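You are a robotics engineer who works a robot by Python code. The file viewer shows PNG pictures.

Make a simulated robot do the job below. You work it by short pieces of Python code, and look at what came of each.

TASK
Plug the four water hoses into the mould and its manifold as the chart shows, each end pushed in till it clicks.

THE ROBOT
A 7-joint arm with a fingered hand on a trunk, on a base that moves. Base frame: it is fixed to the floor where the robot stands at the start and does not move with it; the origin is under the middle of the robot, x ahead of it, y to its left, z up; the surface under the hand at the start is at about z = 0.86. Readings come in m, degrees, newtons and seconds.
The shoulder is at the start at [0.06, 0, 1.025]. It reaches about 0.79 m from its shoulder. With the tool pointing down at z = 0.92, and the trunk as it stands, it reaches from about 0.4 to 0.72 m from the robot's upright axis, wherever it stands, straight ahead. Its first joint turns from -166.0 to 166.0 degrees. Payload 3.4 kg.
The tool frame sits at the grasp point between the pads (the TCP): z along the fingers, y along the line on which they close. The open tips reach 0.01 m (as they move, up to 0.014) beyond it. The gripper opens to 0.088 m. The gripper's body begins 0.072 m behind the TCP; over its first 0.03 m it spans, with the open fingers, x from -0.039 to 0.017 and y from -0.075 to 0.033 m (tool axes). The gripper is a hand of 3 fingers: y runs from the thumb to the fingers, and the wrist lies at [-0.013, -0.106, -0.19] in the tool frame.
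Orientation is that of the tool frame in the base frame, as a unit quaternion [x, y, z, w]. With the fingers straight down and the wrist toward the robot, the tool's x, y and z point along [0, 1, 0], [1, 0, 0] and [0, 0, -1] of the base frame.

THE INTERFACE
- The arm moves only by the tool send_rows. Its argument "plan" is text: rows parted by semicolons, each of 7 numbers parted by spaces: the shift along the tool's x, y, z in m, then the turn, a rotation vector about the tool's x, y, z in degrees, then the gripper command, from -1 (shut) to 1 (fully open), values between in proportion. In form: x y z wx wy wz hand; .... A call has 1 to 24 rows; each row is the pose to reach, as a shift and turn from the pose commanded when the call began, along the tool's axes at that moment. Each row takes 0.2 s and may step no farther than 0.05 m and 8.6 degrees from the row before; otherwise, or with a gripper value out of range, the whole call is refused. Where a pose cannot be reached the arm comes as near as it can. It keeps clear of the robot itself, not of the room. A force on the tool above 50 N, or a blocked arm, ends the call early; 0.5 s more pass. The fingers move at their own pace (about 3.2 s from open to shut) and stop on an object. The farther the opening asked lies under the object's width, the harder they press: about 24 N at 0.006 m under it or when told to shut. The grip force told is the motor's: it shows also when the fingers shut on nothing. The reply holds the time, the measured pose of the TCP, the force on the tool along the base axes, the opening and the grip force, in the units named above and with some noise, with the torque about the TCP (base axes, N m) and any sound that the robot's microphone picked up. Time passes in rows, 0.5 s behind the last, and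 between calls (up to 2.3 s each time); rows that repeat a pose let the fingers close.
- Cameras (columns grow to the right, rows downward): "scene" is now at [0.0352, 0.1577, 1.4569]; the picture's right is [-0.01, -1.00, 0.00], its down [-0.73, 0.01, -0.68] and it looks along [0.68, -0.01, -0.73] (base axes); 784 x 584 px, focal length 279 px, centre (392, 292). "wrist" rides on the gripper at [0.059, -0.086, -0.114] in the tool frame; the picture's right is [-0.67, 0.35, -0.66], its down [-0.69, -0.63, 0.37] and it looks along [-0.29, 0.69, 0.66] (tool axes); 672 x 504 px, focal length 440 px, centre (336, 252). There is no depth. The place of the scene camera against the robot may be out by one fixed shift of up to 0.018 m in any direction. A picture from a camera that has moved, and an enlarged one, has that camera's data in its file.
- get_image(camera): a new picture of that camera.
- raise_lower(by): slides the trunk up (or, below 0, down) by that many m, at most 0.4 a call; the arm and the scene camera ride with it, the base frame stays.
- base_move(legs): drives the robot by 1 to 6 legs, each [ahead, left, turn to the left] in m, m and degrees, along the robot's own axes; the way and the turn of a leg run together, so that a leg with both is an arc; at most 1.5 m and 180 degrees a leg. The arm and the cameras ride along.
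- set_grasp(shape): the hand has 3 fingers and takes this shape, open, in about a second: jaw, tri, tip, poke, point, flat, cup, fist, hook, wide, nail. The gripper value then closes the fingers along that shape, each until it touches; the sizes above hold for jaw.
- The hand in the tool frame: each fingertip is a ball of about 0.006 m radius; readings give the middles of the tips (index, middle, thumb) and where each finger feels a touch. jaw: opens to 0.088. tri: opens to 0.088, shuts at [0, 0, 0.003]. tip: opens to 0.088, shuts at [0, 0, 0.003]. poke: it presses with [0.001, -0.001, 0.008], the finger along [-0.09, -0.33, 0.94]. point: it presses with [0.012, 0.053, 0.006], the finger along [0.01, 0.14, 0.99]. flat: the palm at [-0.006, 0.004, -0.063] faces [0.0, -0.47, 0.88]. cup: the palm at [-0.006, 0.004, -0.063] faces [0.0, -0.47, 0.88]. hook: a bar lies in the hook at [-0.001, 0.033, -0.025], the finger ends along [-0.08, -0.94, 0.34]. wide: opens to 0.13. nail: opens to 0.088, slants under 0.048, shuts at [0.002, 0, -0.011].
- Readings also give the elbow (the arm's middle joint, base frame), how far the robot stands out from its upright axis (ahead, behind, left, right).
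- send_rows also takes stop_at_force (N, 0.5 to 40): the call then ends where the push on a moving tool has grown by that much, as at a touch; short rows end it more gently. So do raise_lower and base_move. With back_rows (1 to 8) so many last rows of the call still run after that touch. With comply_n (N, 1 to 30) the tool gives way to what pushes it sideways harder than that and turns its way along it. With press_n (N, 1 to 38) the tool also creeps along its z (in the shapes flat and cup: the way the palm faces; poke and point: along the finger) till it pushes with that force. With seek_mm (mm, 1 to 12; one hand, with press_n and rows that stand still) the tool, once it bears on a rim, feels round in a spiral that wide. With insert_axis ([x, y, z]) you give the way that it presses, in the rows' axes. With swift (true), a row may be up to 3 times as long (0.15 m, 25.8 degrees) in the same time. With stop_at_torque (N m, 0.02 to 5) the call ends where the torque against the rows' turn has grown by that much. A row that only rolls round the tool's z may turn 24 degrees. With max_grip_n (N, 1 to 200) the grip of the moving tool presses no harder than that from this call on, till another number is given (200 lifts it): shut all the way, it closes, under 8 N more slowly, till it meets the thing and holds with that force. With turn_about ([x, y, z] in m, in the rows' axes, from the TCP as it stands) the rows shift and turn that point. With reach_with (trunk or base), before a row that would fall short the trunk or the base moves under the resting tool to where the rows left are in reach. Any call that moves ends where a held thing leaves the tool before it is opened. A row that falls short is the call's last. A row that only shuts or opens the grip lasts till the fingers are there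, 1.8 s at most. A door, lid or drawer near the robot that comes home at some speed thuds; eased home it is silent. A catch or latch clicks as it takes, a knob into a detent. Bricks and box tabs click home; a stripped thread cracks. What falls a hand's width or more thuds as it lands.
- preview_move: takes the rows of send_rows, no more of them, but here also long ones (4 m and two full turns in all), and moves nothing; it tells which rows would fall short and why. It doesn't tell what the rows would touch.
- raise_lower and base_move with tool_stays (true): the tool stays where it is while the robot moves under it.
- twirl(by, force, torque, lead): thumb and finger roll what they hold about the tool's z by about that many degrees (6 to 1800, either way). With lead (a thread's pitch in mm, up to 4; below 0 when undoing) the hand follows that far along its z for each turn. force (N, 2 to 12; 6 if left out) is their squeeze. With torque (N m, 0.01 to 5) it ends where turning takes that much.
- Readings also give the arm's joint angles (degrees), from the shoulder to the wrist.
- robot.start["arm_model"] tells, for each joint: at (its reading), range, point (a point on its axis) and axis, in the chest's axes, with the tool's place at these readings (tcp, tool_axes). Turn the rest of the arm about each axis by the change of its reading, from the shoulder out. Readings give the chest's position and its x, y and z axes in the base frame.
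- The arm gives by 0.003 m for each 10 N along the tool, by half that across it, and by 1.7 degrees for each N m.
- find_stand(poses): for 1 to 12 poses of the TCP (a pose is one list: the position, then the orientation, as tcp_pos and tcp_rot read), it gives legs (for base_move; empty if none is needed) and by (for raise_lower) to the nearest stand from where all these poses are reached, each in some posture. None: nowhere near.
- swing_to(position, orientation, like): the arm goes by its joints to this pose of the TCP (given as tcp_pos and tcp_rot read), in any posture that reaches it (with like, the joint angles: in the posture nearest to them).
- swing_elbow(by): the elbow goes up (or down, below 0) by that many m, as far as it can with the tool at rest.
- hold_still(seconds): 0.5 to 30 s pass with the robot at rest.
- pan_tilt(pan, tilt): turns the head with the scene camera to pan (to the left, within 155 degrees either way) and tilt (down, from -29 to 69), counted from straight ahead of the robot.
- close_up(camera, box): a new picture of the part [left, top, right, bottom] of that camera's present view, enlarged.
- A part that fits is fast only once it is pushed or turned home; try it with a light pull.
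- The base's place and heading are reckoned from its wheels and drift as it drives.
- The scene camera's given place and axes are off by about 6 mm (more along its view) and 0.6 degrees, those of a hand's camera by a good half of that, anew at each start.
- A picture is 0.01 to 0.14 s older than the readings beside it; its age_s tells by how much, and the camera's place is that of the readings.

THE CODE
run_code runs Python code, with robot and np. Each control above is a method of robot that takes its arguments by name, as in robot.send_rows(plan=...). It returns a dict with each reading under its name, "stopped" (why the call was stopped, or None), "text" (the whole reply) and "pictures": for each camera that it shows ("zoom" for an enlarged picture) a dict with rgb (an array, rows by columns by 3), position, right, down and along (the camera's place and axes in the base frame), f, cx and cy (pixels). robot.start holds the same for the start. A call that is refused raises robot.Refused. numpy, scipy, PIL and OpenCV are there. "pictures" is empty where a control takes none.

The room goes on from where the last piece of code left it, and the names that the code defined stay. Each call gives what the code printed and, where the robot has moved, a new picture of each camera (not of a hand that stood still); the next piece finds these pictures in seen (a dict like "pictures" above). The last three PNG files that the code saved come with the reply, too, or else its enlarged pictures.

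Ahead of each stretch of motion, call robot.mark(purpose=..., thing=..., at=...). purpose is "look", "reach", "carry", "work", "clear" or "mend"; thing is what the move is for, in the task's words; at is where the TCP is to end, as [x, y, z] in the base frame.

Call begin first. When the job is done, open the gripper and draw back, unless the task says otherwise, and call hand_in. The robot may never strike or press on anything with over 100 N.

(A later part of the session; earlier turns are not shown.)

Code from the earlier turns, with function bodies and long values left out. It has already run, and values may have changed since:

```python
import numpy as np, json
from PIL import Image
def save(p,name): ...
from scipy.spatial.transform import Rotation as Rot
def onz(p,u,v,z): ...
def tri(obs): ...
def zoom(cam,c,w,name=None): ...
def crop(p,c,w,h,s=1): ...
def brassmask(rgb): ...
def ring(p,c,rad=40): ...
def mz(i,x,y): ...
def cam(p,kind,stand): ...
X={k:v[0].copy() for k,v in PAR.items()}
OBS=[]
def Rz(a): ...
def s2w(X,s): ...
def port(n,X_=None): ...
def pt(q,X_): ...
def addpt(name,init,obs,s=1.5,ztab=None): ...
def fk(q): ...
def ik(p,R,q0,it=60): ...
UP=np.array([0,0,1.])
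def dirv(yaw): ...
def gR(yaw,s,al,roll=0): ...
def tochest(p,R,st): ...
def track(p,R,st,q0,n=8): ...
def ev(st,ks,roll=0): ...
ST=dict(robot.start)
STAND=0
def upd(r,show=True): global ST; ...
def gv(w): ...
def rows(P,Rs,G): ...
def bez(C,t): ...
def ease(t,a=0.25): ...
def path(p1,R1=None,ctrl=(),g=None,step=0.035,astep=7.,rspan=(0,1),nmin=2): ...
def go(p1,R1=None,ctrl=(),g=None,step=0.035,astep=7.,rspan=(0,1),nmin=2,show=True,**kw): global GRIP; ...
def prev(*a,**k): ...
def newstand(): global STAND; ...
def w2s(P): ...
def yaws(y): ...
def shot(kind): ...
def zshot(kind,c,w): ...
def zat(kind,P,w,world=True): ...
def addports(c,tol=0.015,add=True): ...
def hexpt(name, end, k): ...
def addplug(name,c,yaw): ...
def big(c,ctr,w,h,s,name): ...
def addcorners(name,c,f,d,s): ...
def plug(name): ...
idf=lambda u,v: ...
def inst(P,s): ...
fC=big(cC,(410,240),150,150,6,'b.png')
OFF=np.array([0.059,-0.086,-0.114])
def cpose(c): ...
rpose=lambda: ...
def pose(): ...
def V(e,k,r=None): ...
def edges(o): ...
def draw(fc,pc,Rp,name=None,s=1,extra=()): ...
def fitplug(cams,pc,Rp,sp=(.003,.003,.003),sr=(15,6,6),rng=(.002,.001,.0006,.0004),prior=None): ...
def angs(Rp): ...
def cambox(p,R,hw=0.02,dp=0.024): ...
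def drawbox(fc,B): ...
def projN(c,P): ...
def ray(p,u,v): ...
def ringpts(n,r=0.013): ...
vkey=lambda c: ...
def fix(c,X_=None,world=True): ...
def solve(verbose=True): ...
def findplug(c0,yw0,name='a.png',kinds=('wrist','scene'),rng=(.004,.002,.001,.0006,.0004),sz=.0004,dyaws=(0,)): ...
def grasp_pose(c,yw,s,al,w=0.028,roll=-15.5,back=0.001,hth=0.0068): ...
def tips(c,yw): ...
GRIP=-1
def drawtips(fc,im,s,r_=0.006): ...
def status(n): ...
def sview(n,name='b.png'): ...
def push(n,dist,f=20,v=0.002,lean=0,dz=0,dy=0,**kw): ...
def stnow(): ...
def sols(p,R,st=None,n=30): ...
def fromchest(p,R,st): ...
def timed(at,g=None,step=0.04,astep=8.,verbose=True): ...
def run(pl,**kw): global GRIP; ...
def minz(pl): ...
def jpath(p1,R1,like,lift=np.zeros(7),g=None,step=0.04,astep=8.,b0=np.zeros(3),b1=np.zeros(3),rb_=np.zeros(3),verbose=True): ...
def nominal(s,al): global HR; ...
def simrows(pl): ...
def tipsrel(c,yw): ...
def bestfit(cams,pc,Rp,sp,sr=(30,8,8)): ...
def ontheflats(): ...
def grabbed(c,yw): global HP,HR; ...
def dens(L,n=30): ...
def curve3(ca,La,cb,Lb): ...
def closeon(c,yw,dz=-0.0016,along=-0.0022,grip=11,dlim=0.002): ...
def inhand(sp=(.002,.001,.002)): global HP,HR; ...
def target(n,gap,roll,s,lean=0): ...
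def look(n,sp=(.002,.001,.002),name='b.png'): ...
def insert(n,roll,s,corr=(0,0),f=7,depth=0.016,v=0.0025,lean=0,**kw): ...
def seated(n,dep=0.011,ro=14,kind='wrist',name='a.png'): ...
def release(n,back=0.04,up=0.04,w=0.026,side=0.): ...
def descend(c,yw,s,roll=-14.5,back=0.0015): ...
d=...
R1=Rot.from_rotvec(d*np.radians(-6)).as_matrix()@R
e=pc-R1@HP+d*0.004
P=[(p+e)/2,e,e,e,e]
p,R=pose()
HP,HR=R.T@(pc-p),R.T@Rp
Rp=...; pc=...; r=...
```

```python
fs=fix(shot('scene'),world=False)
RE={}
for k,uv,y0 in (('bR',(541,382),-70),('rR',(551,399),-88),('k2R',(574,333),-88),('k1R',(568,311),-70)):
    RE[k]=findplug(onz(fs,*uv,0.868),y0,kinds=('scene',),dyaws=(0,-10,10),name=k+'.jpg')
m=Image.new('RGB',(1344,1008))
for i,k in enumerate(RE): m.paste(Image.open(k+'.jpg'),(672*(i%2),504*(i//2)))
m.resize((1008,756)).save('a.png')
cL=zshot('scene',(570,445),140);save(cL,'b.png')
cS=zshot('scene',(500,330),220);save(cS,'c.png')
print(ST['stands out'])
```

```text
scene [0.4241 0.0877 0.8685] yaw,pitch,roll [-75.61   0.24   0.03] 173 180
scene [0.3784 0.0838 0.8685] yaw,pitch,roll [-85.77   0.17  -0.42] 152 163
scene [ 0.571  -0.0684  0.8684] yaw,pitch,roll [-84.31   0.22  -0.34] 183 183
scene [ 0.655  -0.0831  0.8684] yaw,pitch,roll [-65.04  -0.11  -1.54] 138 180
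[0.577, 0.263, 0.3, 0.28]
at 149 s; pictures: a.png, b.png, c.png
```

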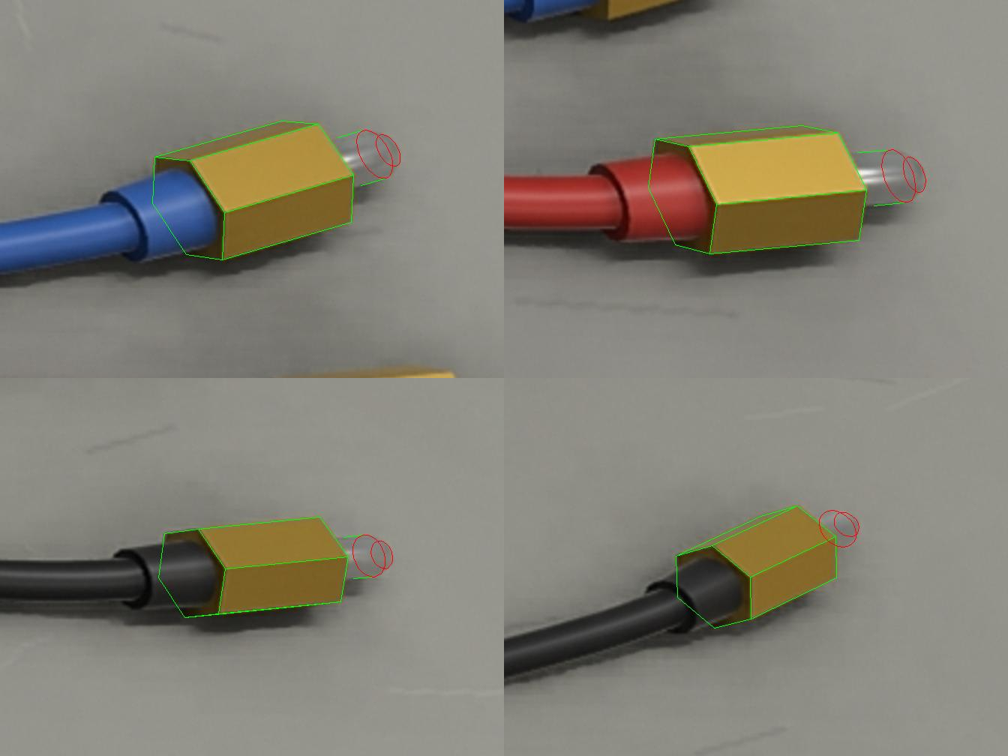

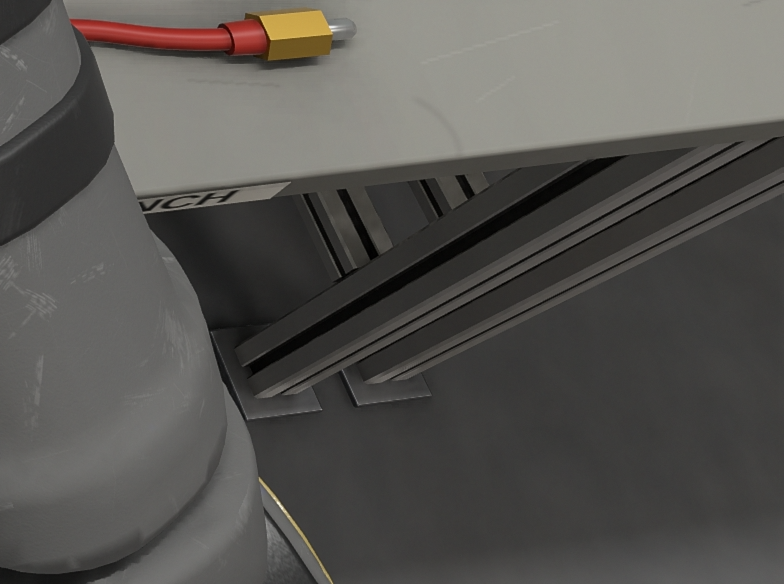

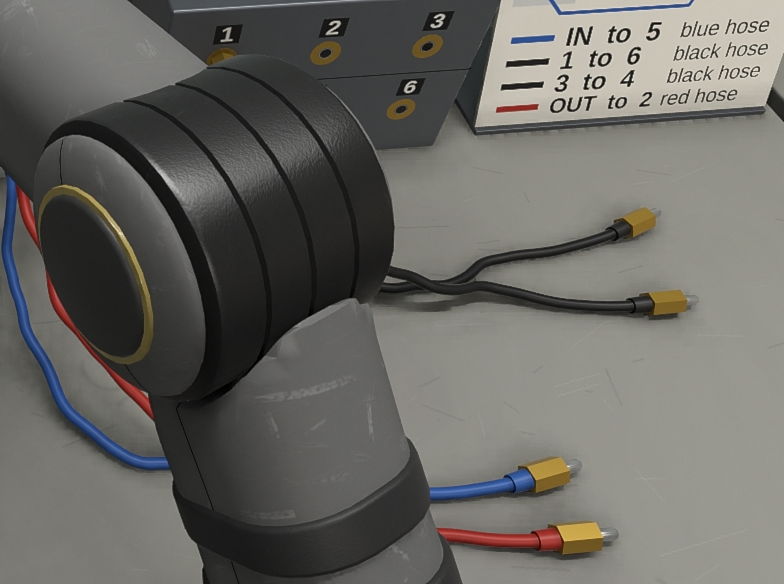

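```python
fl=fix(cL,world=False)
print([onz(fl,*uv,0.005).round(3) for uv in [(248,420),(322,410),(213,332),(256,399),(358,406),(431,396)]])
WR=np.array([-0.013,-0.106,-0.19]);my=yaws(np.degrees(X['mould'][2]))
W={}
for k,n in (('bR','5'),('k2R','6'),('k1R','3'),('rR','2')):
    W[k]=RE[k][0]-dirv(RE[k][1])*0.006+UP*0.005+gR(RE[k][1],-1,17,-14.5)@WR
    W[n]=w2s(port(n))-dirv(my)*0.010+UP*0.004+gR(my,-1,16.5,-10)@WR
    print(k,W[k].round(3),n,W[n].round(3))
for b in [(0.11,-0.12,5.5,1.05),(0.125,-0.14,5.5,1.05),(0.135,0.0,5.5,1.05),(0.125,0.0,5.5,1.11),(0.0,0.0,5.5,1.05),(0.115,0.2,5.5,1.11),(0.125,0.1,5.5,1.11)]:
    s=np.array([b[0],b[1],b[3]])+0.06*dirv(b[2]);print(b,{k:round(float(np.linalg.norm(w-s)),3) for k,w in W.items()})
```

```text
[array([ 0.391, -0.263,  0.005]), array([ 0.397, -0.329,  0.005]), array([ 0.458, -0.258,  0.005]), array([ 0.406, -0.276,  0.005]), array([ 0.4  , -0.361,  0.005]), array([ 0.406, -0.428,  0.005])]
bR [0.268 0.098 1.027] 5 [0.706 0.059 1.083]
k2R [ 0.418 -0.034  1.026] 6 [ 0.714 -0.03   1.083]
k1R [ 0.499 -0.101  1.026] 3 [ 0.714 -0.03   1.158]
rR [0.226 0.122 1.027] 2 [0.706 0.059 1.158]
(0.11, -0.12, 5.5, 1.05) {'bR': 0.235, '5': 0.564, 'k2R': 0.262, '6': 0.552, 'k1R': 0.33, '3': 0.561, 'rR': 0.244, '2': 0.574}
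(0.125, -0.14, 5.5, 1.05) {'bR': 0.248, '5': 0.557, 'k2R': 0.255, '6': 0.541, 'k1R': 0.317, '3': 0.55, 'rR': 0.26, '2': 0.566}
(0.135, 0.0, 5.5, 1.05) {'bR': 0.12, '5': 0.515, 'k2R': 0.228, '6': 0.522, 'k1R': 0.324, '3': 0.532, 'rR': 0.122, '2': 0.525}
(0.125, 0.0, 5.5, 1.11) {'bR': 0.15, '5': 0.525, 'k2R': 0.251, '6': 0.531, 'k1R': 0.343, '3': 0.533, 'rR': 0.149, '2': 0.526}
(0.0, 0.0, 5.5, 1.05) {'bR': 0.229, '5': 0.649, 'k2R': 0.361, '6': 0.656, 'k1R': 0.453, '3': 0.664, 'rR': 0.204, '2': 0.657}
(0.115, 0.2, 5.5, 1.11) {'bR': 0.165, '5': 0.552, 'k2R': 0.352, '6': 0.59, 'k1R': 0.455, '3': 0.591, 'rR': 0.129, '2': 0.553}
(0.125, 0.1, 5.5, 1.11) {'bR': 0.118, '5': 0.524, 'k2R': 0.284, '6': 0.547, 'k1R': 0.386, '3': 0.549, 'rR': 0.095, '2': 0.525}
at 149 s; pictures: none, as the robot has not moved
```

```python
AL=17
c,yw,ro=RE['bR']
tg,Rg=grasp_pose(c,yw,-1,AL,w=0.026,roll=-14.5,back=0.005,hth=0.0072)
sols(tg,Rg,n=24)
def showswing(p1,R1,like):
    st=stnow();q0=np.array(ST['joint angles']);q1,e,_=ik(*tochest(p1,R1,st),like,200);print('q1',q1.round(),e)
    for t in np.linspace(0,1,11):
        a,B,J=fk(q0+(q1-q0)*t);a,B=fromchest(a,B,st);print(round(t,1),a.round(3),'cam',(a+B@OFF).round(3))
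    return q1
hov=tg+UP*0.06
q1=showswing(hov,Rg,[50,15,0,135,-70,-55,20])
```

```text
wrist [ 0.1837 -0.2421 -0.0877] d 0.286
[  6.    53.   -55.   135.   -55.   -81.    14.     0.14]
[ 26.    38.   -36.   135.   -64.   -66.     4.     0.19]
[ 81.   32.   17.  135.  -73.  -40.   -8.    0.2]
[ 130.     67.     64.    135.     34.     -3.   -144.      0.09]
[134.    75.    67.   135.    73.   -10.   172.     0.05]
[  17.     43.    -45.    135.    119.     72.   -172.      0.17]
[111.    45.    47.   135.   103.    22.   162.     0.17]
q1 [ 55.  17.  -8. 138. -80. -47.  11.] 1.7182140132411818e-05
0.0 [0.622 0.465 1.043] cam [0.647 0.562 1.16 ]
0.1 [0.65  0.401 1.025] cam [0.665 0.504 1.139]
0.2 [0.663 0.336 1.007] cam [0.666 0.444 1.118]
0.3 [0.661 0.273 0.99 ] cam [0.651 0.383 1.097]
0.4 [0.646 0.215 0.974] cam [0.621 0.326 1.078]
0.5 [0.619 0.165 0.958] cam [0.578 0.274 1.06 ]
0.6 [0.583 0.126 0.944] cam [0.526 0.229 1.044]
0.7 [0.541 0.1   0.933] cam [0.467 0.194 1.031]
0.8 [0.499 0.086 0.927] cam [0.407 0.169 1.019]
0.9 [0.458 0.084 0.926] cam [0.349 0.156 1.009]
1.0 [0.422 0.092 0.934] cam [0.297 0.153 1.001]
at 149 s; pictures: none, as the robot has not moved
```

```python
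hi=tg+UP*0.19+np.array([0.03,0.0,0])
q1=showswing(hi,Rg,[50,15,0,135,-90,-55,30])
```

```text
q1 [  53.   -4.   -5.  131. -106.  -43.   51.] 4.386850659961874e-06
0.0 [0.622 0.465 1.043] cam [0.647 0.562 1.16 ]
0.1 [0.661 0.402 1.054] cam [0.667 0.504 1.169]
0.2 [0.685 0.337 1.066] cam [0.672 0.446 1.175]
0.3 [0.694 0.275 1.077] cam [0.663 0.388 1.177]
0.4 [0.688 0.218 1.085] cam [0.641 0.334 1.175]
0.5 [0.67  0.169 1.09 ] cam [0.606 0.284 1.17 ]
0.6 [0.639 0.129 1.09 ] cam [0.561 0.241 1.163]
0.7 [0.6   0.101 1.086] cam [0.508 0.205 1.155]
0.8 [0.553 0.085 1.08 ] cam [0.449 0.177 1.146]
0.9 [0.503 0.082 1.072] cam [0.388 0.16  1.138]
1.0 [0.452 0.092 1.064] cam [0.327 0.153 1.131]
at 149 s; pictures: none, as the robot has not moved
```

```python
hi=tg+UP*0.165+np.array([0.02,0.0,0]);q1=showswing(hi,Rg,[50,15,0,135,-90,-55,30])
robot.mark(purpose='reach',thing='right end of the blue hose',at=list(map(float,tg)))
r=upd(robot.swing_to(position=list(map(float,hi)),orientation=list(map(float,Rot.from_matrix(Rg).as_quat())),like=list(map(float,q1))))
hov=tg+UP*0.02
pl,_=path(tg-UP*0.003,Rg,ctrl=[hov+UP*0.05]);t0=robot.preview_move(plan=pl)['text'];print(t0)
pl,_=path(hov,Rg,ctrl=[hov+UP*0.05]);t=robot.preview_move(plan=pl)['text'];print(t);simrows(pl)
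_findplug=findplug
def findplug(c0,yw0,**k):
    o=_findplug(c0,yw0,**k)
    if k.get('kinds',('wrist',))[0]!='wrist': return o
    fc=fix(zat('wrist',o[0],220,False),world=False);R_=Rz(np.radians(yw0));best=None
    for dx in (0,-0.0025,0.0025):
        for y_ in (o[1],yw0):
            b=fitplug([fc],o[0]+R_[:,0]*dx,Rz(np.radians(y_)),sp=(.02,.02,.001),sr=(20,1.,20),rng=(.001,.0006,.0004,.0003),prior=(np.r_[o[0][:2],X['table'][0]+.0094],R_))
            if best is None or b[2]>best[2]+1: best=b
    print('refit',best[0],angs(best[1]),best[2:]);draw(fc,best[0],best[1],k.get('name','a.png'))
    return best[0],angs(best[1])[0],angs(best[1])[2]
if r['stopped'] is None and t.startswith('every') and t0.startswith('every'):
    r=run(pl)
    c,yw2,ro=findplug(c,yw,sz=.001,kinds=('wrist',),name='c.png');tips(c,yw)
    cS=zshot('scene',(470,325),230);save(cS,'b.png')
```

```text
q1 [  53.   -1.   -6.  134. -101.  -44.   43.] 0.00011476392274081011
0.0 [0.622 0.465 1.043] cam [0.647 0.562 1.16 ]
0.1 [0.659 0.4   1.049] cam [0.666 0.503 1.164]
0.2 [0.68  0.335 1.055] cam [0.67  0.444 1.165]
0.3 [0.686 0.272 1.061] cam [0.66  0.385 1.162]
0.4 [0.678 0.214 1.064] cam [0.636 0.33  1.157]
0.5 [0.657 0.163 1.065] cam [0.599 0.279 1.149]
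0.6 [0.625 0.124 1.062] cam [0.552 0.235 1.14 ]
0.7 [0.584 0.096 1.057] cam [0.497 0.2   1.131]
0.8 [0.538 0.081 1.05 ] cam [0.438 0.174 1.122]
0.9 [0.49  0.08  1.043] cam [0.376 0.158 1.113]
1.0 [0.442 0.092 1.039] cam [0.317 0.153 1.106]
time: 152.2
tcp_pos: [0.4431, 0.0926, 1.0394]
tcp_rot: [0.616, 0.764, 0.008, 0.193]
force: [-0.8, 0.6, 0.2]
wrist_torque: [0.02, -0.01, -0.02]
gripper_width: 0.0262
grip_force: 0.0
fingertips: [[0.005, 0.0188, 0.0042], [-0.0105, 0.0193, 0.0035], [-0.0001, -0.0207, 0.002]]
joint angles: [45.8, -1.5, -13.1, 133.7, -101.7, -43.1, 43.4]
robot x, y, heading: [0.0825, 0.3361, 0.4]
chest position: [0.0823, 0.337, 1.1133]
--
every row is in reach
fingertips at the last pose, as now bent (base frame): [[0.439, 0.1, 0.871], [0.441, 0.086, 0.876], [0.403, 0.087, 0.864]]
every row is in reach
fingertips at the last pose, as now bent (base frame): [[0.439, 0.1, 0.894], [0.441, 0.086, 0.899], [0.402, 0.087, 0.887]]
model: q [ 49.  27. -13. 137. -72. -52.   2.] err 0.0 lowest elbow z 1.332
time: 154.2
tcp_pos: [0.4223, 0.0924, 0.8936]
tcp_rot: [0.616, 0.764, 0.008, 0.193]
force: [0.1, -0.3, -0.7]
wrist_torque: [0.01, 0.0, -0.04]
gripper_width: 0.0262
grip_force: 0.0
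fingertips: [[0.005, 0.0188, 0.0042], [-0.0105, 0.0193, 0.0035], [-0.0001, -0.0207, 0.002]]
joint angles: [55.0, 26.2, -7.6, 136.6, -72.5, -49.9, 1.3]
joints allow a turn about the tool's z of: [30.0, -270.0]
robot x, y, heading: [0.0825, 0.3361, 0.4]
chest position: [0.0819, 0.3377, 1.1138]
--
wrist [0.4232 0.0877 0.8688] yaw,pitch,roll [-75.67  -0.01   0.08] 141 142
refit [0.4232 0.0877 0.8688] [-75.66  -0.03   0.07] (139, 142)
tips rel. plug mm [array([-8. , 19.7, 24.2]), array([ 6.6, 18.9, 29.4]), array([ -3.6, -19.4,  17.8])]
at 154 s; pictures: scene, wrist, c.png, b.png
```

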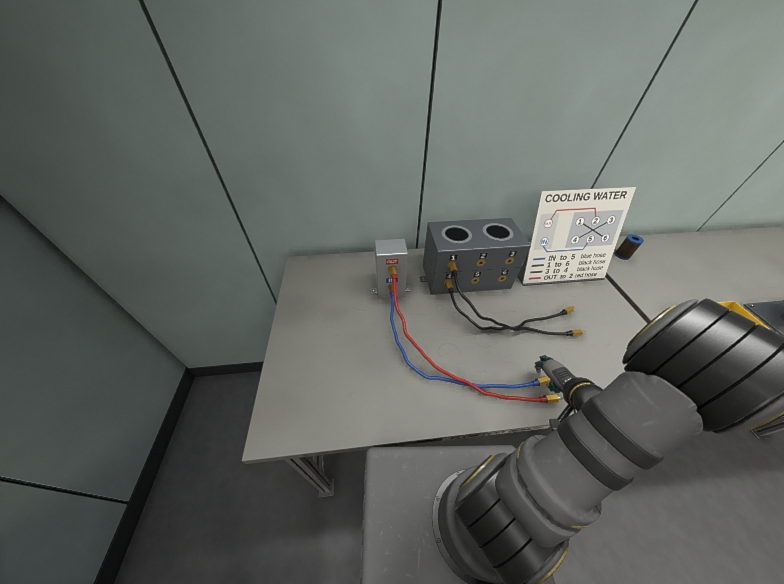

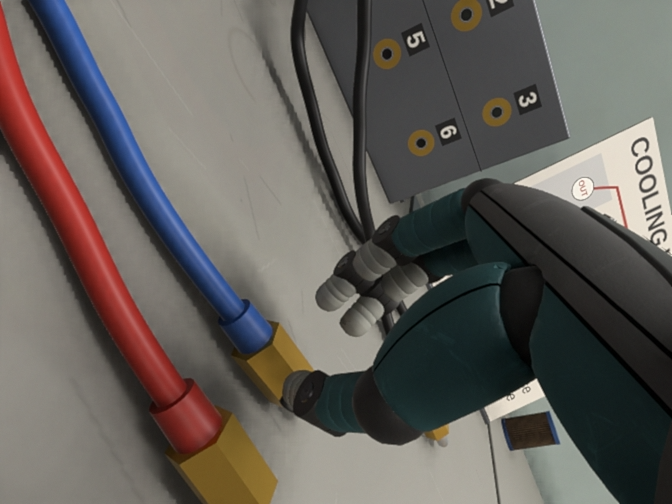

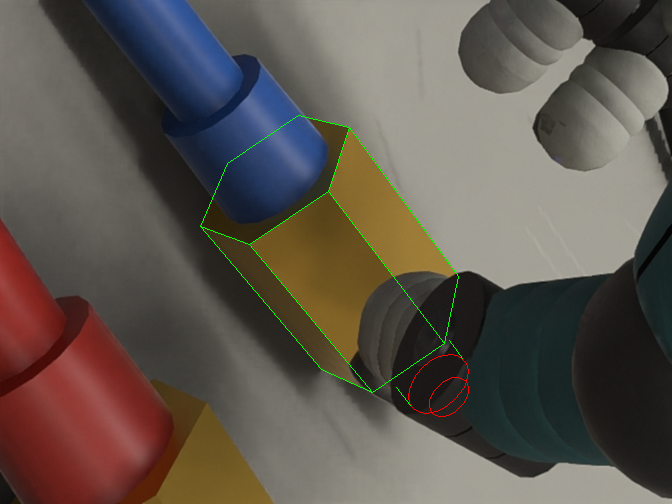

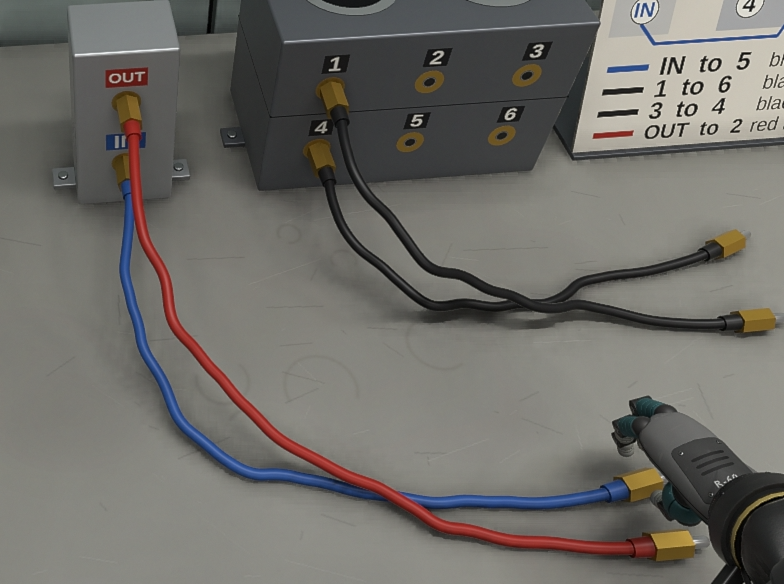

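```python
cW=shot('wrist');addports(cW);addports(cS);r=solve(False)
def curve3(ca,La,cb,Lb):
    fa,fb=fix(ca,world=False),fix(cb,world=False);D=dens(Lb);out=[]
    for u in La:
        T=[tri([(fa,*u),(fb,*v)]) for v in D];i=int(np.argmin([t[1][0] for t in T]));out.append(T[i][0]);print(T[i][0].round(3),round(T[i][1][0],4))
    return np.array(out)
print('k2');K2=curve3(cW,[(364,5),(363,60),(360,120),(359,170),(363,210),(369,245)],cS,[(343,125),(347,155),(362,190),(390,218),(412,250),(436,272),(465,279),(495,292),(525,302),(560,305),(620,312)])
print('k1');K1=curve3(cW,[(298,5),(298,50),(307,110),(325,165),(345,210),(362,245)],cS,[(330,185),(333,210),(350,245),(380,265),(405,290),(432,306),(470,304),(510,304),(555,298),(585,280)])
cw1=OBS[64][0];cs1=OBS[67][0];P,e=tri([(fix(cw1,world=False),345,283),(fix(cs1,world=False),*fC(608,535))]);pp,RR1=cpose(cw1);print('thumb IP disc in tool',RR1.T@(P-pp),e)
```

```text
wrist 2 off mm [0.4 1.1] size [0.999 0.971]
  wrist 3 off mm [0.3 0.9] size [0.993 0.996]
  wrist 5 off mm [0.3 0.7] size [1.003 0.996]
  wrist 6 off mm [0.2 0.8] size [0.996 1.004]
  scene 2 off mm [0.1 0.1] size [1.016 0.995]
  scene 3 off mm [-0.   0.1] size [1.019 0.991]
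  scene 5 off mm [0.1 0.1] size [1.014 0.995]
  scene 6 off mm [0.1 0.2] size [1.008 0.988]
rms 0.32 max 1.71 74 124
k2
[0.578 0.214 0.929] 0.0001
[0.579 0.187 0.917] 0.0001
[0.575 0.156 0.902] 0.0001
[0.577 0.127 0.889] 0.0001
[0.581 0.1   0.88 ] 0.0001
[0.582 0.075 0.873] 0.0003
k1
[0.721 0.269 0.859] 0.0
[0.58  0.21  0.882] 0.0002
[0.591 0.176 0.868] 0.0002
[0.594 0.138 0.863] 0.0002
[0.6   0.102 0.862] 0.0002
[0.617 0.067 0.858] 0.0
thumb IP disc in tool [ 0.0079 -0.0331 -0.0157] [9.57386689442827e-05, 9.573866894404024e-05]
at 154 s; pictures: none, as the robot has not moved
```

```python
c,ok=descend(c,yw,-1,back=0.0063)
if ok: r=closeon(c,yw,along=-0.0032)
```

```text
time: 156.1
tcp_pos: [0.4204, 0.0923, 0.8773]
tcp_rot: [0.621, 0.761, 0.011, 0.19]
force: [-1.1, 0.1, 1.3]
wrist_torque: [-0.02, 0.05, -0.02]
gripper_width: 0.0242
grip_force: 0.0
fingertips: [[0.005, 0.0188, 0.0042], [-0.0105, 0.0193, 0.0035], [-0.0006, -0.0203, 0.0029]]
touch: [-, -, [0.0014, -0.0229, 0.0107]]
joint angles: [55.2, 30.5, -7.4, 135.8, -69.3, -51.1, -2.2]
joints allow a turn about the tool's z of: [40.0, -270.0]
robot x, y, heading: [0.0825, 0.3361, 0.4]
chest position: [0.0817, 0.3378, 1.1138]
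stopped in row 7: the force on the tool changed by as much as was asked; the commanded pose now lies on the row's line, as far along as the tool got
--
[0.421  0.0937 0.8737] [0.4222 0.0934 0.8753]
wrist [0.4246 0.0878 0.8692] yaw,pitch,roll [-75.52  -0.08   0.02] 90 94
refit [0.4247 0.0877 0.8691] [-75.53  -0.04   0.03] (92, 95)
tips rel. plug mm [array([-9.5, 18.6,  5.7]), array([ 5.2, 17.7, 10.7]), array([ -4.8, -20. ,  -1.5])]
line 0.0034 dz,dl,da [-0.0016  0.0009 -0.0011]
time: 157.5
tcp_pos: [0.4218, 0.0935, 0.8753]
tcp_rot: [0.621, 0.76, 0.012, 0.191]
force: [-0.1, -0.4, 2.6]
mean force: [0.01, -0.78, 2.56]
wrist_torque: [0.01, -0.02, -0.01]
gripper_width: 0.0128
grip_force: 11.4
fingertips: [[0.0058, 0.0128, 0.0047], [-0.0087, 0.0127, 0.0026], [-0.0009, -0.0139, 0.0032]]
touch: [[0.005, 0.0102, 0.0039], [-0.0082, 0.0097, 0.0035], [0.0013, -0.0106, 0.0039]]
joint angles: [55.1, 30.8, -7.2, 136.0, -68.8, -51.3, -2.7]
joints allow a turn about the tool's z of: [40.0, -270.0]
robot x, y, heading: [0.0825, 0.3361, 0.4]
chest position: [0.0817, 0.3376, 1.1138]
--
[0.4238 0.0892 0.8689] [-74.72   0.37  -0.58] 57 62
in hand [-0.0047 -0.0008  0.006 ] [-0.9573  0.0243  0.2882]
tips (along, up the flat, out, flat) [(-10.1, -5.2, 12.9, 30.0), (3.2, 0.9, 14.1, 30.0), (-4.8, 4.8, 12.2, 210.0)]
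at 158 s; pictures: scene, wrist, b.png, a.png
```

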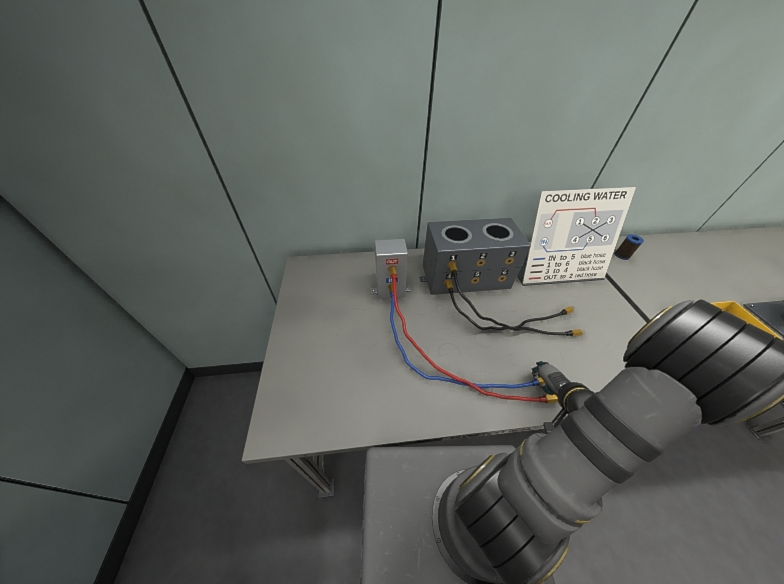

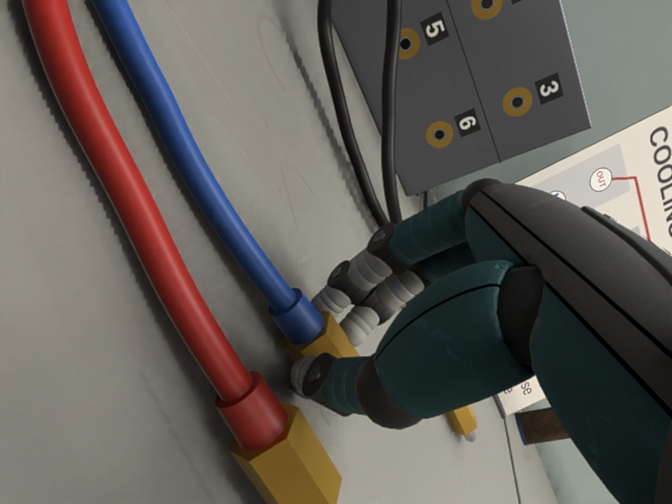

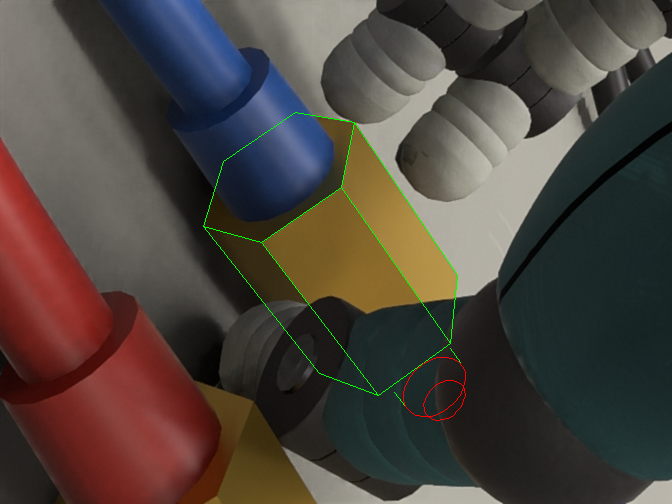

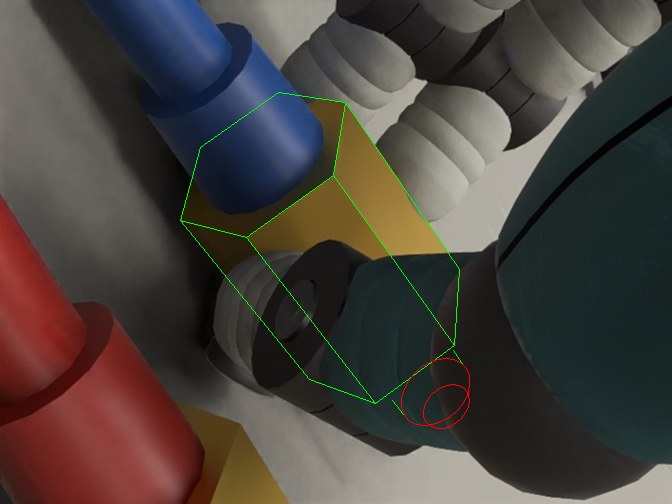

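```python
AL=13
p,R=pose();c=p+R@HP;yw=-75.;Rg=gR(yw,-1,AL,-13.5)
robot.mark(purpose='mend',thing='right end of the blue hose',at=list(map(float,p)))
r=run(rows([p,p,p-UP*0.0003],[Rg]*3,[gv(0.022)]*3))
c,yw2,ro=findplug(c,yw,sz=.001,kinds=('wrist',),name='b.png');tips(c,yw);print(pose()[0])
```

```text
time: 158.8
tcp_pos: [0.4204, 0.0951, 0.8741]
tcp_rot: [0.61, 0.776, 0.023, 0.155]
force: [1.1, -0.3, 2.1]
wrist_torque: [-0.04, 0.01, -0.03]
gripper_width: 0.0215
grip_force: 0.1
fingertips: [[0.0047, 0.0168, 0.0039], [-0.009, 0.0165, 0.0033], [-0.0006, -0.0166, 0.0015]]
touch: [-, -, [0.001, -0.0207, 0.0099]]
joint angles: [54.9, 30.8, -7.6, 132.8, -77.0, -49.4, 6.1]
joints allow a turn about the tool's z of: [50.0, -270.0]
robot x, y, heading: [0.0825, 0.3361, 0.4]
chest position: [0.0819, 0.3378, 1.1138]
--
wrist [0.4272 0.0889 0.8694] yaw,pitch,roll [-74.6   -0.12   0.26] 77 82
refit [0.4273 0.0889 0.8693] [-74.58  -0.13   0.32] (75, 81)
tips rel. plug mm [array([-12.2,  15.1,   3.6]), array([ 1. , 14.1,  7.1]), array([ -7.4, -18.2,  -0.5])]
[0.4228 0.0964 0.8739]
at 159 s; pictures: scene, wrist, b.png
```

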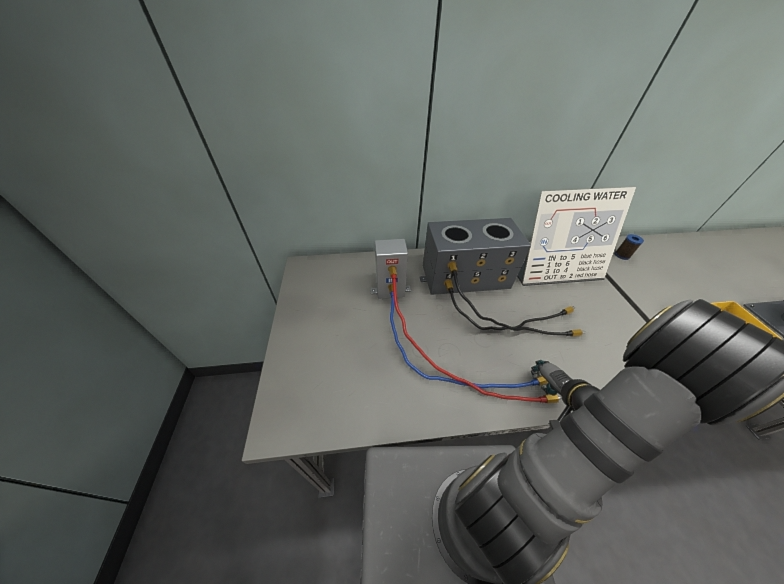

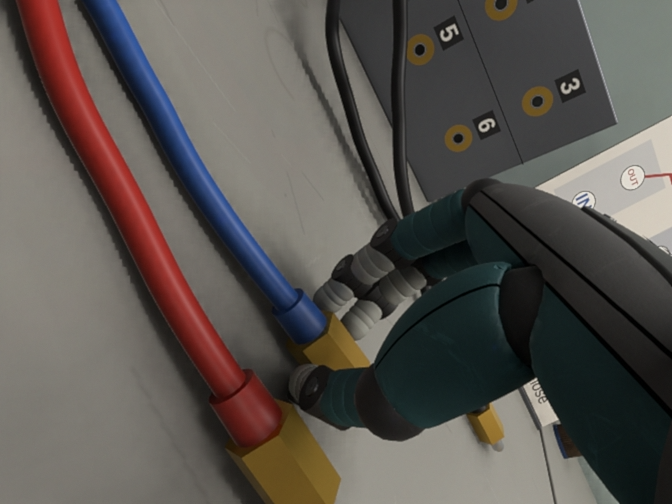

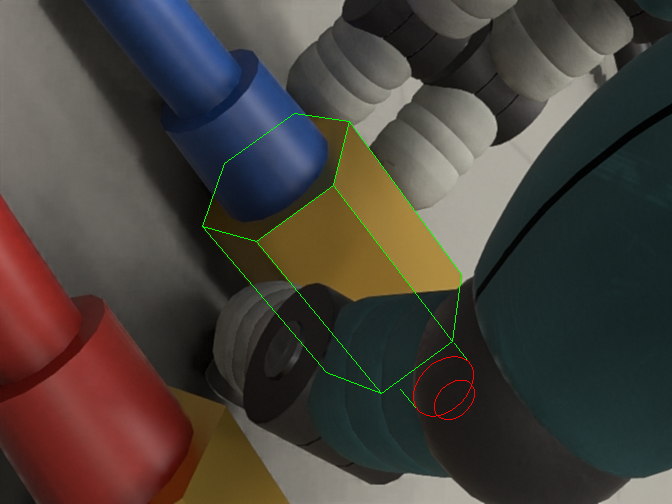

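```python
r=closeon(c,yw,dz=-0.0011,along=-0.0035,dlim=0.001)
```

```text
line 0.0024 dz,dl,da [-0.0011  0.001   0.002 ]
time: 160.0
tcp_pos: [0.4236, 0.0943, 0.8737]
tcp_rot: [0.61, 0.776, 0.023, 0.155]
force: [-0.6, 0.3, 4.8]
mean force: [-1.12, 0.93, 4.65]
wrist_torque: [0.01, 0.03, -0.01]
gripper_width: 0.0138
grip_force: 10.7
fingertips: [[0.005, 0.0116, 0.0038], [-0.0098, 0.012, 0.0031], [-0.0011, -0.0152, 0.0021]]
touch: [[0.0051, 0.0092, 0.0048], [-0.008, 0.0075, 0.0037], [-0.0012, -0.0115, 0.0029]]
joint angles: [54.9, 31.1, -7.6, 132.3, -77.2, -49.3, 6.4]
joints allow a turn about the tool's z of: [50.0, -270.0]
robot x, y, heading: [0.0825, 0.3361, 0.4]
chest position: [0.0816, 0.3379, 1.1138]
--
[0.4237 0.0873 0.869 ] [-76.9    0.18  -4.05] 62 64
in hand [-0.006  -0.0025  0.0039] [-0.977  -0.0338  0.2104]
tips (along, up the flat, out, flat) [(-11.2, -5.3, 12.9, 30.0), (3.1, -1.8, 14.6, 30.0), (-4.7, 3.6, 12.4, 210.0)]
at 160 s; pictures: scene, wrist, a.png
```

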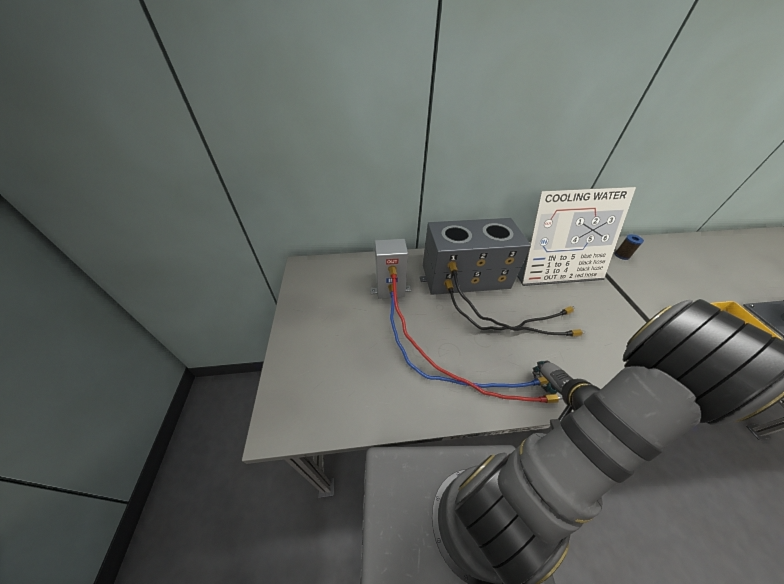

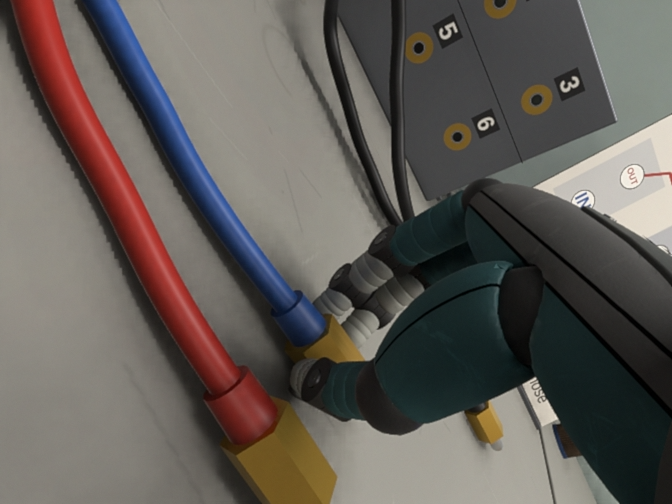

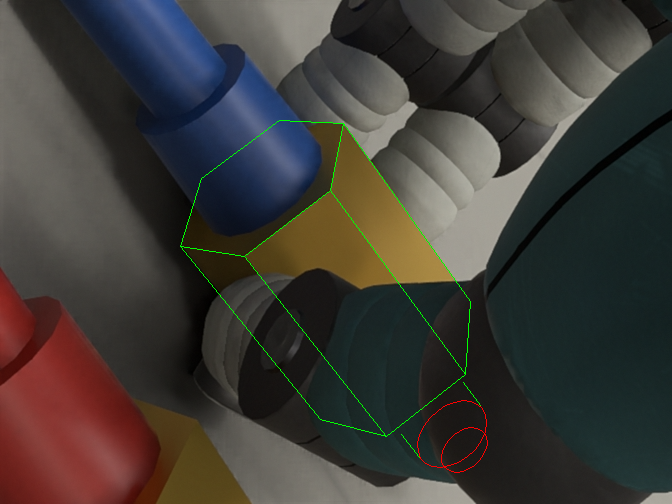

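```python
p,R=pose();e=np.array([0.60,0.10,0.955]);R1=gR(-28,-1,AL+3,-14)
kw=dict(ctrl=[p+UP*0.06+np.array([0.004,0,0]),np.array([0.51,0.085,0.95])],rspan=(0.15,1),step=0.025,astep=6)
pl,_=path(e,R1,**kw);t=robot.preview_move(plan=pl)['text'];print(pl.count(';')+1,t);simrows(pl)
if t.startswith('every'):
    robot.mark(purpose='carry',thing='blue hose end to port 5',at=list(map(float,target('5',0.02,-12,-1)[0])))
    r=run(pl,max_grip_n=14);inhand()
```

```text
14 every row is in reach
fingertips at the last pose, as now bent (base frame): [[0.6, 0.112, 0.954], [0.612, 0.104, 0.959], [0.592, 0.085, 0.951]]
model: q [  42.   50.   -4.   75. -119.  -72.   41.] err 0.0 lowest elbow z 1.256
time: 163.5
tcp_pos: [0.598, 0.0973, 0.9557]
tcp_rot: [0.255, 0.949, 0.085, 0.168]
force: [0.7, -0.2, 0.0]
wrist_torque: [0.01, -0.01, 0.0]
gripper_width: 0.0143
grip_force: 9.7
fingertips: [[0.0062, 0.0112, 0.0029], [-0.0086, 0.0115, 0.0035], [-0.0011, -0.0152, 0.0021]]
touch: [[0.006, 0.0088, 0.0019], [-0.0092, 0.0084, 0.0042], [-0.0014, -0.011, 0.0012]]
joint angles: [41.9, 49.6, -4.9, 75.0, -118.3, -72.8, 39.6]
joints allow a turn about the tool's z of: [280.0, -240.0]
robot x, y, heading: [0.0825, 0.3361, 0.4]
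chest position: [0.0823, 0.3375, 1.1138]
--
tcp [0.6    0.1001 0.9545] in hand [-0.0063 -0.0021  0.0047] [-0.9926  0.0222  0.1193] yaw,pitch,roll [-28.87   9.62  -7.48] inl 73 81
tips (along, up the flat, out, flat) [(-12.4, -1.7, 13.5, 30.0), (2.4, -0.5, 13.6, 30.0), (-5.8, 3.8, 12.6, 210.0)]
at 163 s; pictures: scene, wrist, a.png
```

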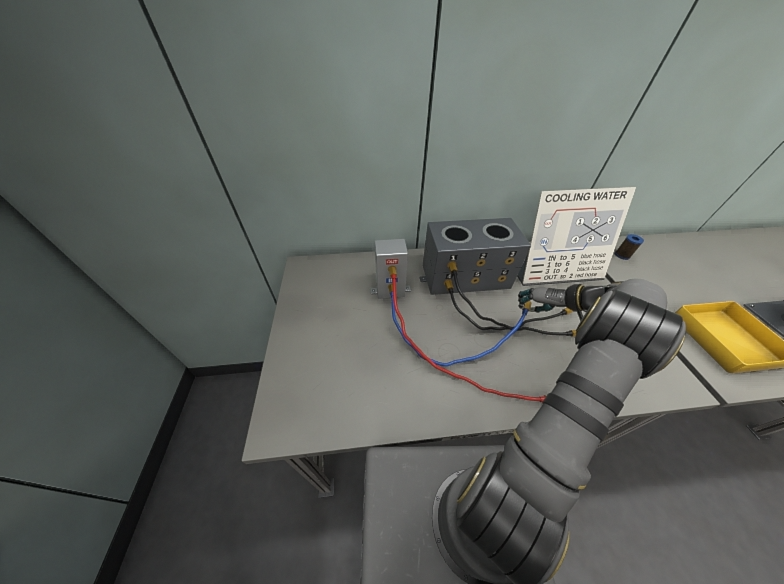

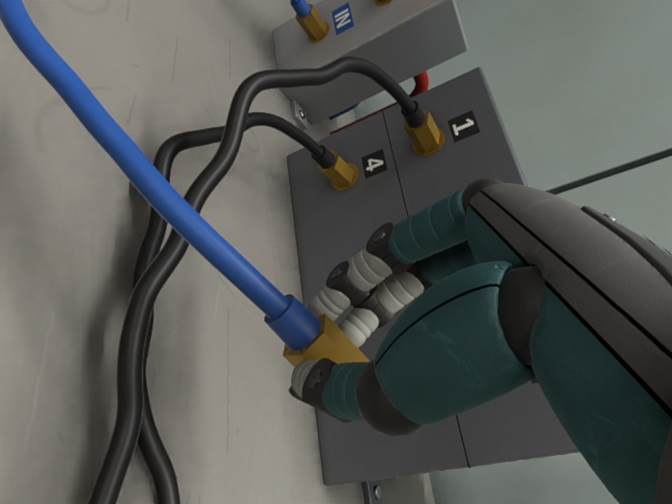

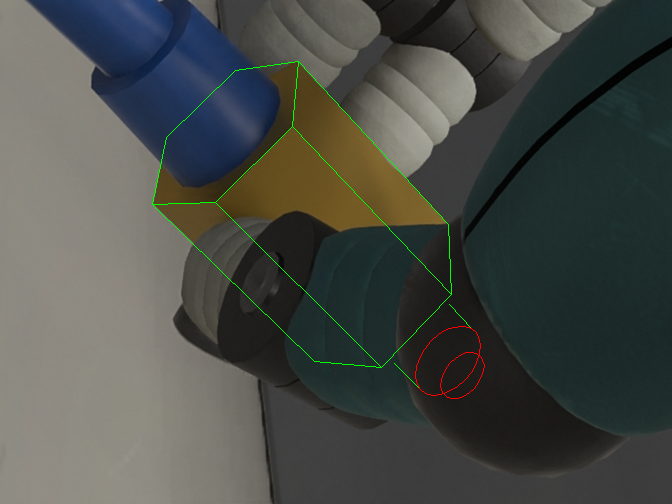

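```python
def baseto(x,y,h,**kw):
    st=stnow();dh=h-st[2];v=Rz(-np.radians(st[2]+dh/2))@np.array([x-st[0],y-st[1],0])
    r=upd(robot.base_move(legs=[[float(v[0]),float(v[1]),float(dh)]],**kw));newstand();return r
r=baseto(0.126,0.045,5.4,tool_stays=True)
inhand()
cS=zat('scene',port('5'),170);addports(cS,0.025);addports(shot('wrist'),0.025);save(cS,'b.png')
r=solve(False);print(X['stand%d'%STAND])
```

```text
time: 170.0
tcp_pos: [0.5989, 0.0913, 0.9549]
tcp_rot: [0.256, 0.948, 0.084, 0.167]
force: [0.3, 0.4, 0.4]
wrist_torque: [0.02, 0.02, 0.0]
gripper_width: 0.0135
grip_force: 9.7
fingertips: [[0.0065, 0.0114, 0.0029], [-0.0086, 0.0115, 0.0035], [-0.0019, -0.0152, 0.002]]
touch: [[0.0051, 0.0083, 0.0041], [-0.0097, 0.0079, 0.0037], [-0.0019, -0.0109, 0.0021]]
joint angles: [26.8, 18.6, 10.2, 128.3, -89.0, -40.0, 23.3]
robot x, y, heading: [0.1272, 0.0389, 4.9]
chest position: [0.1261, 0.0395, 1.1136]
--
tcp [0.6013 0.0919 0.954 ] in hand [-0.0067 -0.0016  0.0052] [-0.9947  0.0214  0.1002] yaw,pitch,roll [-29.5   10.62  -8.68] inl 77 89
tips (along, up the flat, out, flat) [(-13.1, -0.8, 13.3, 30.0), (2.0, 0.2, 13.2, 30.0), (-5.4, 4.3, 13.1, 210.0)]
  scene 2 off mm [ 4.7 -0.2] size [1.007 1.005]
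  scene 3 off mm [4.6 0.1] size [1.013 0.999]
  scene 5 off mm [ 4.6 -0.2] size [1.007 0.996]
  scene 6 off mm [4.7 0.1] size [1.006 1.002]
rms 0.31 max 1.71 74 128
[0.0008 0.0016 0.0082]
at 170 s; pictures: scene, wrist, a.png, b.png
```

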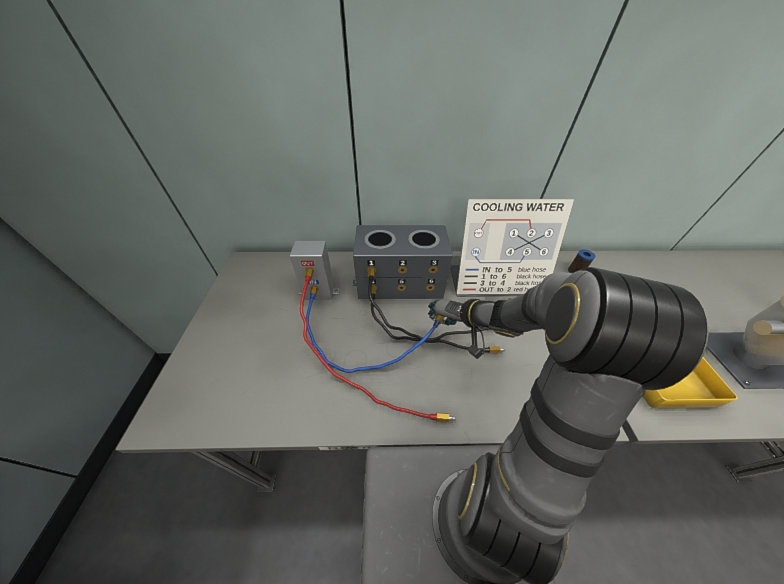

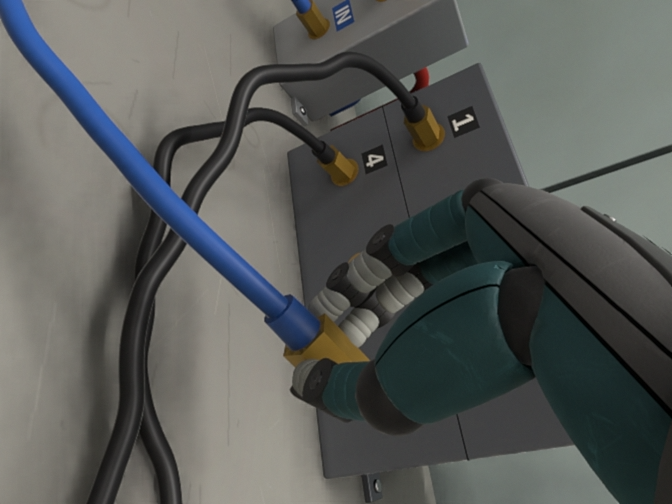

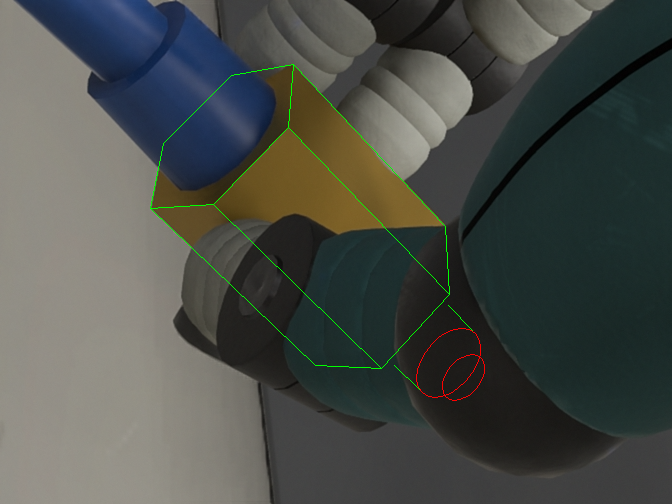

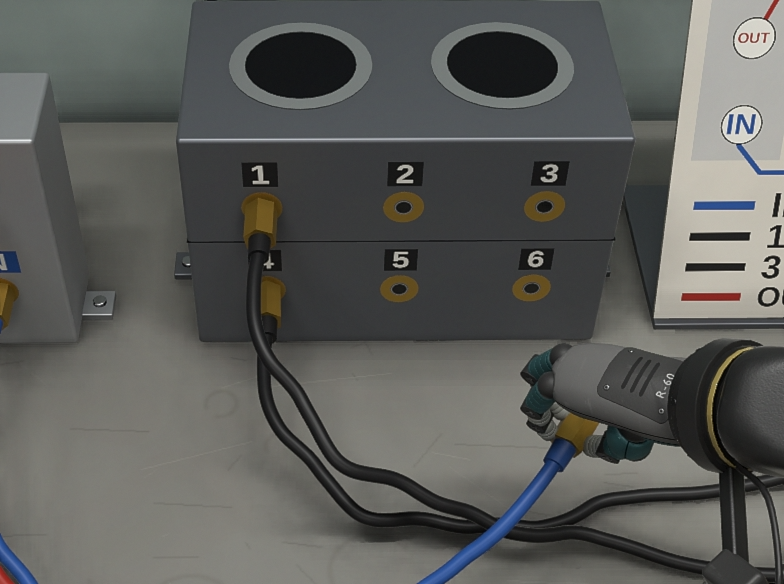

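```python
p,R=pose();tp,tR,d=target('5',0.02,-14,-1,4)
kw=dict(ctrl=[p+np.array([0.045,0.03,0.0]),tp-d*0.015+UP*0.045,tp-d*0.01+UP*0.005],rspan=(0.0,0.7),step=0.02,astep=6)
pl,_=path(tp+d*0.045,tR,**kw);t0=robot.preview_move(plan=pl)['text'];print(t0);simrows(pl)
pl,_=path(tp,tR,**kw);t=robot.preview_move(plan=pl)['text'];print(pl.count(';')+1,t);simrows(pl)
if t.startswith('every'):
    robot.mark(purpose='carry',thing='blue hose end to port 5',at=list(map(float,tp)))
    r=run(pl);look('5')
```

```text
every row is in reach
fingertips at the last pose, as now bent (base frame): [[0.726, 0.206, 0.917], [0.74, 0.206, 0.919], [0.736, 0.18, 0.913]]
model: q [   8.   66.    6.   52. -129.  -68.   60.] err 0.0 lowest elbow z 1.19
15 every row is in reach
fingertips at the last pose, as now bent (base frame): [[0.681, 0.202, 0.917], [0.696, 0.202, 0.92], [0.691, 0.176, 0.913]]
model: q [  11.   54.    8.   74. -127.  -62.   51.] err 0.0 lowest elbow z 1.238
time: 173.9
tcp_pos: [0.6862, 0.1889, 0.9188]
tcp_rot: [-0.032, 0.989, 0.124, 0.078]
force: [-0.4, -0.2, -0.9]
wrist_torque: [0.0, 0.03, -0.02]
gripper_width: 0.0143
grip_force: 10.1
fingertips: [[0.0053, 0.0103, 0.0032], [-0.0086, 0.0115, 0.0035], [-0.0005, -0.0152, 0.002]]
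touch: [[0.0048, 0.0083, 0.005], [-0.009, 0.0081, 0.0042], [-0.0011, -0.0105, 0.002]]
joint angles: [10.5, 53.5, 7.4, 75.0, -125.7, -61.8, 50.3]
joints allow a turn about the tool's z of: [240.0, -50.0]
robot x, y, heading: [0.1271, 0.039, 4.9]
chest position: [0.1265, 0.0396, 1.1136]
--
tcp [0.688  0.19   0.9189] in hand [-0.0064 -0.0018  0.0056] [-0.988   0.0034  0.1543] yaw,pitch,roll [ 5.13  0.8  -9.11] inl 68 77
tips (along, up the flat, out, flat) [(-11.9, -0.9, 12.1, 30.0), (1.9, 0.8, 13.5, 30.0), (-6.4, 4.3, 13.0, 210.0)]
port yaw 5.26
tcp [0.688  0.19   0.9189] tip - port (ahead,left,up) mm [-21.7  -0.9   0.1]
at 174 s; pictures: scene, wrist, a.png, b.png
```

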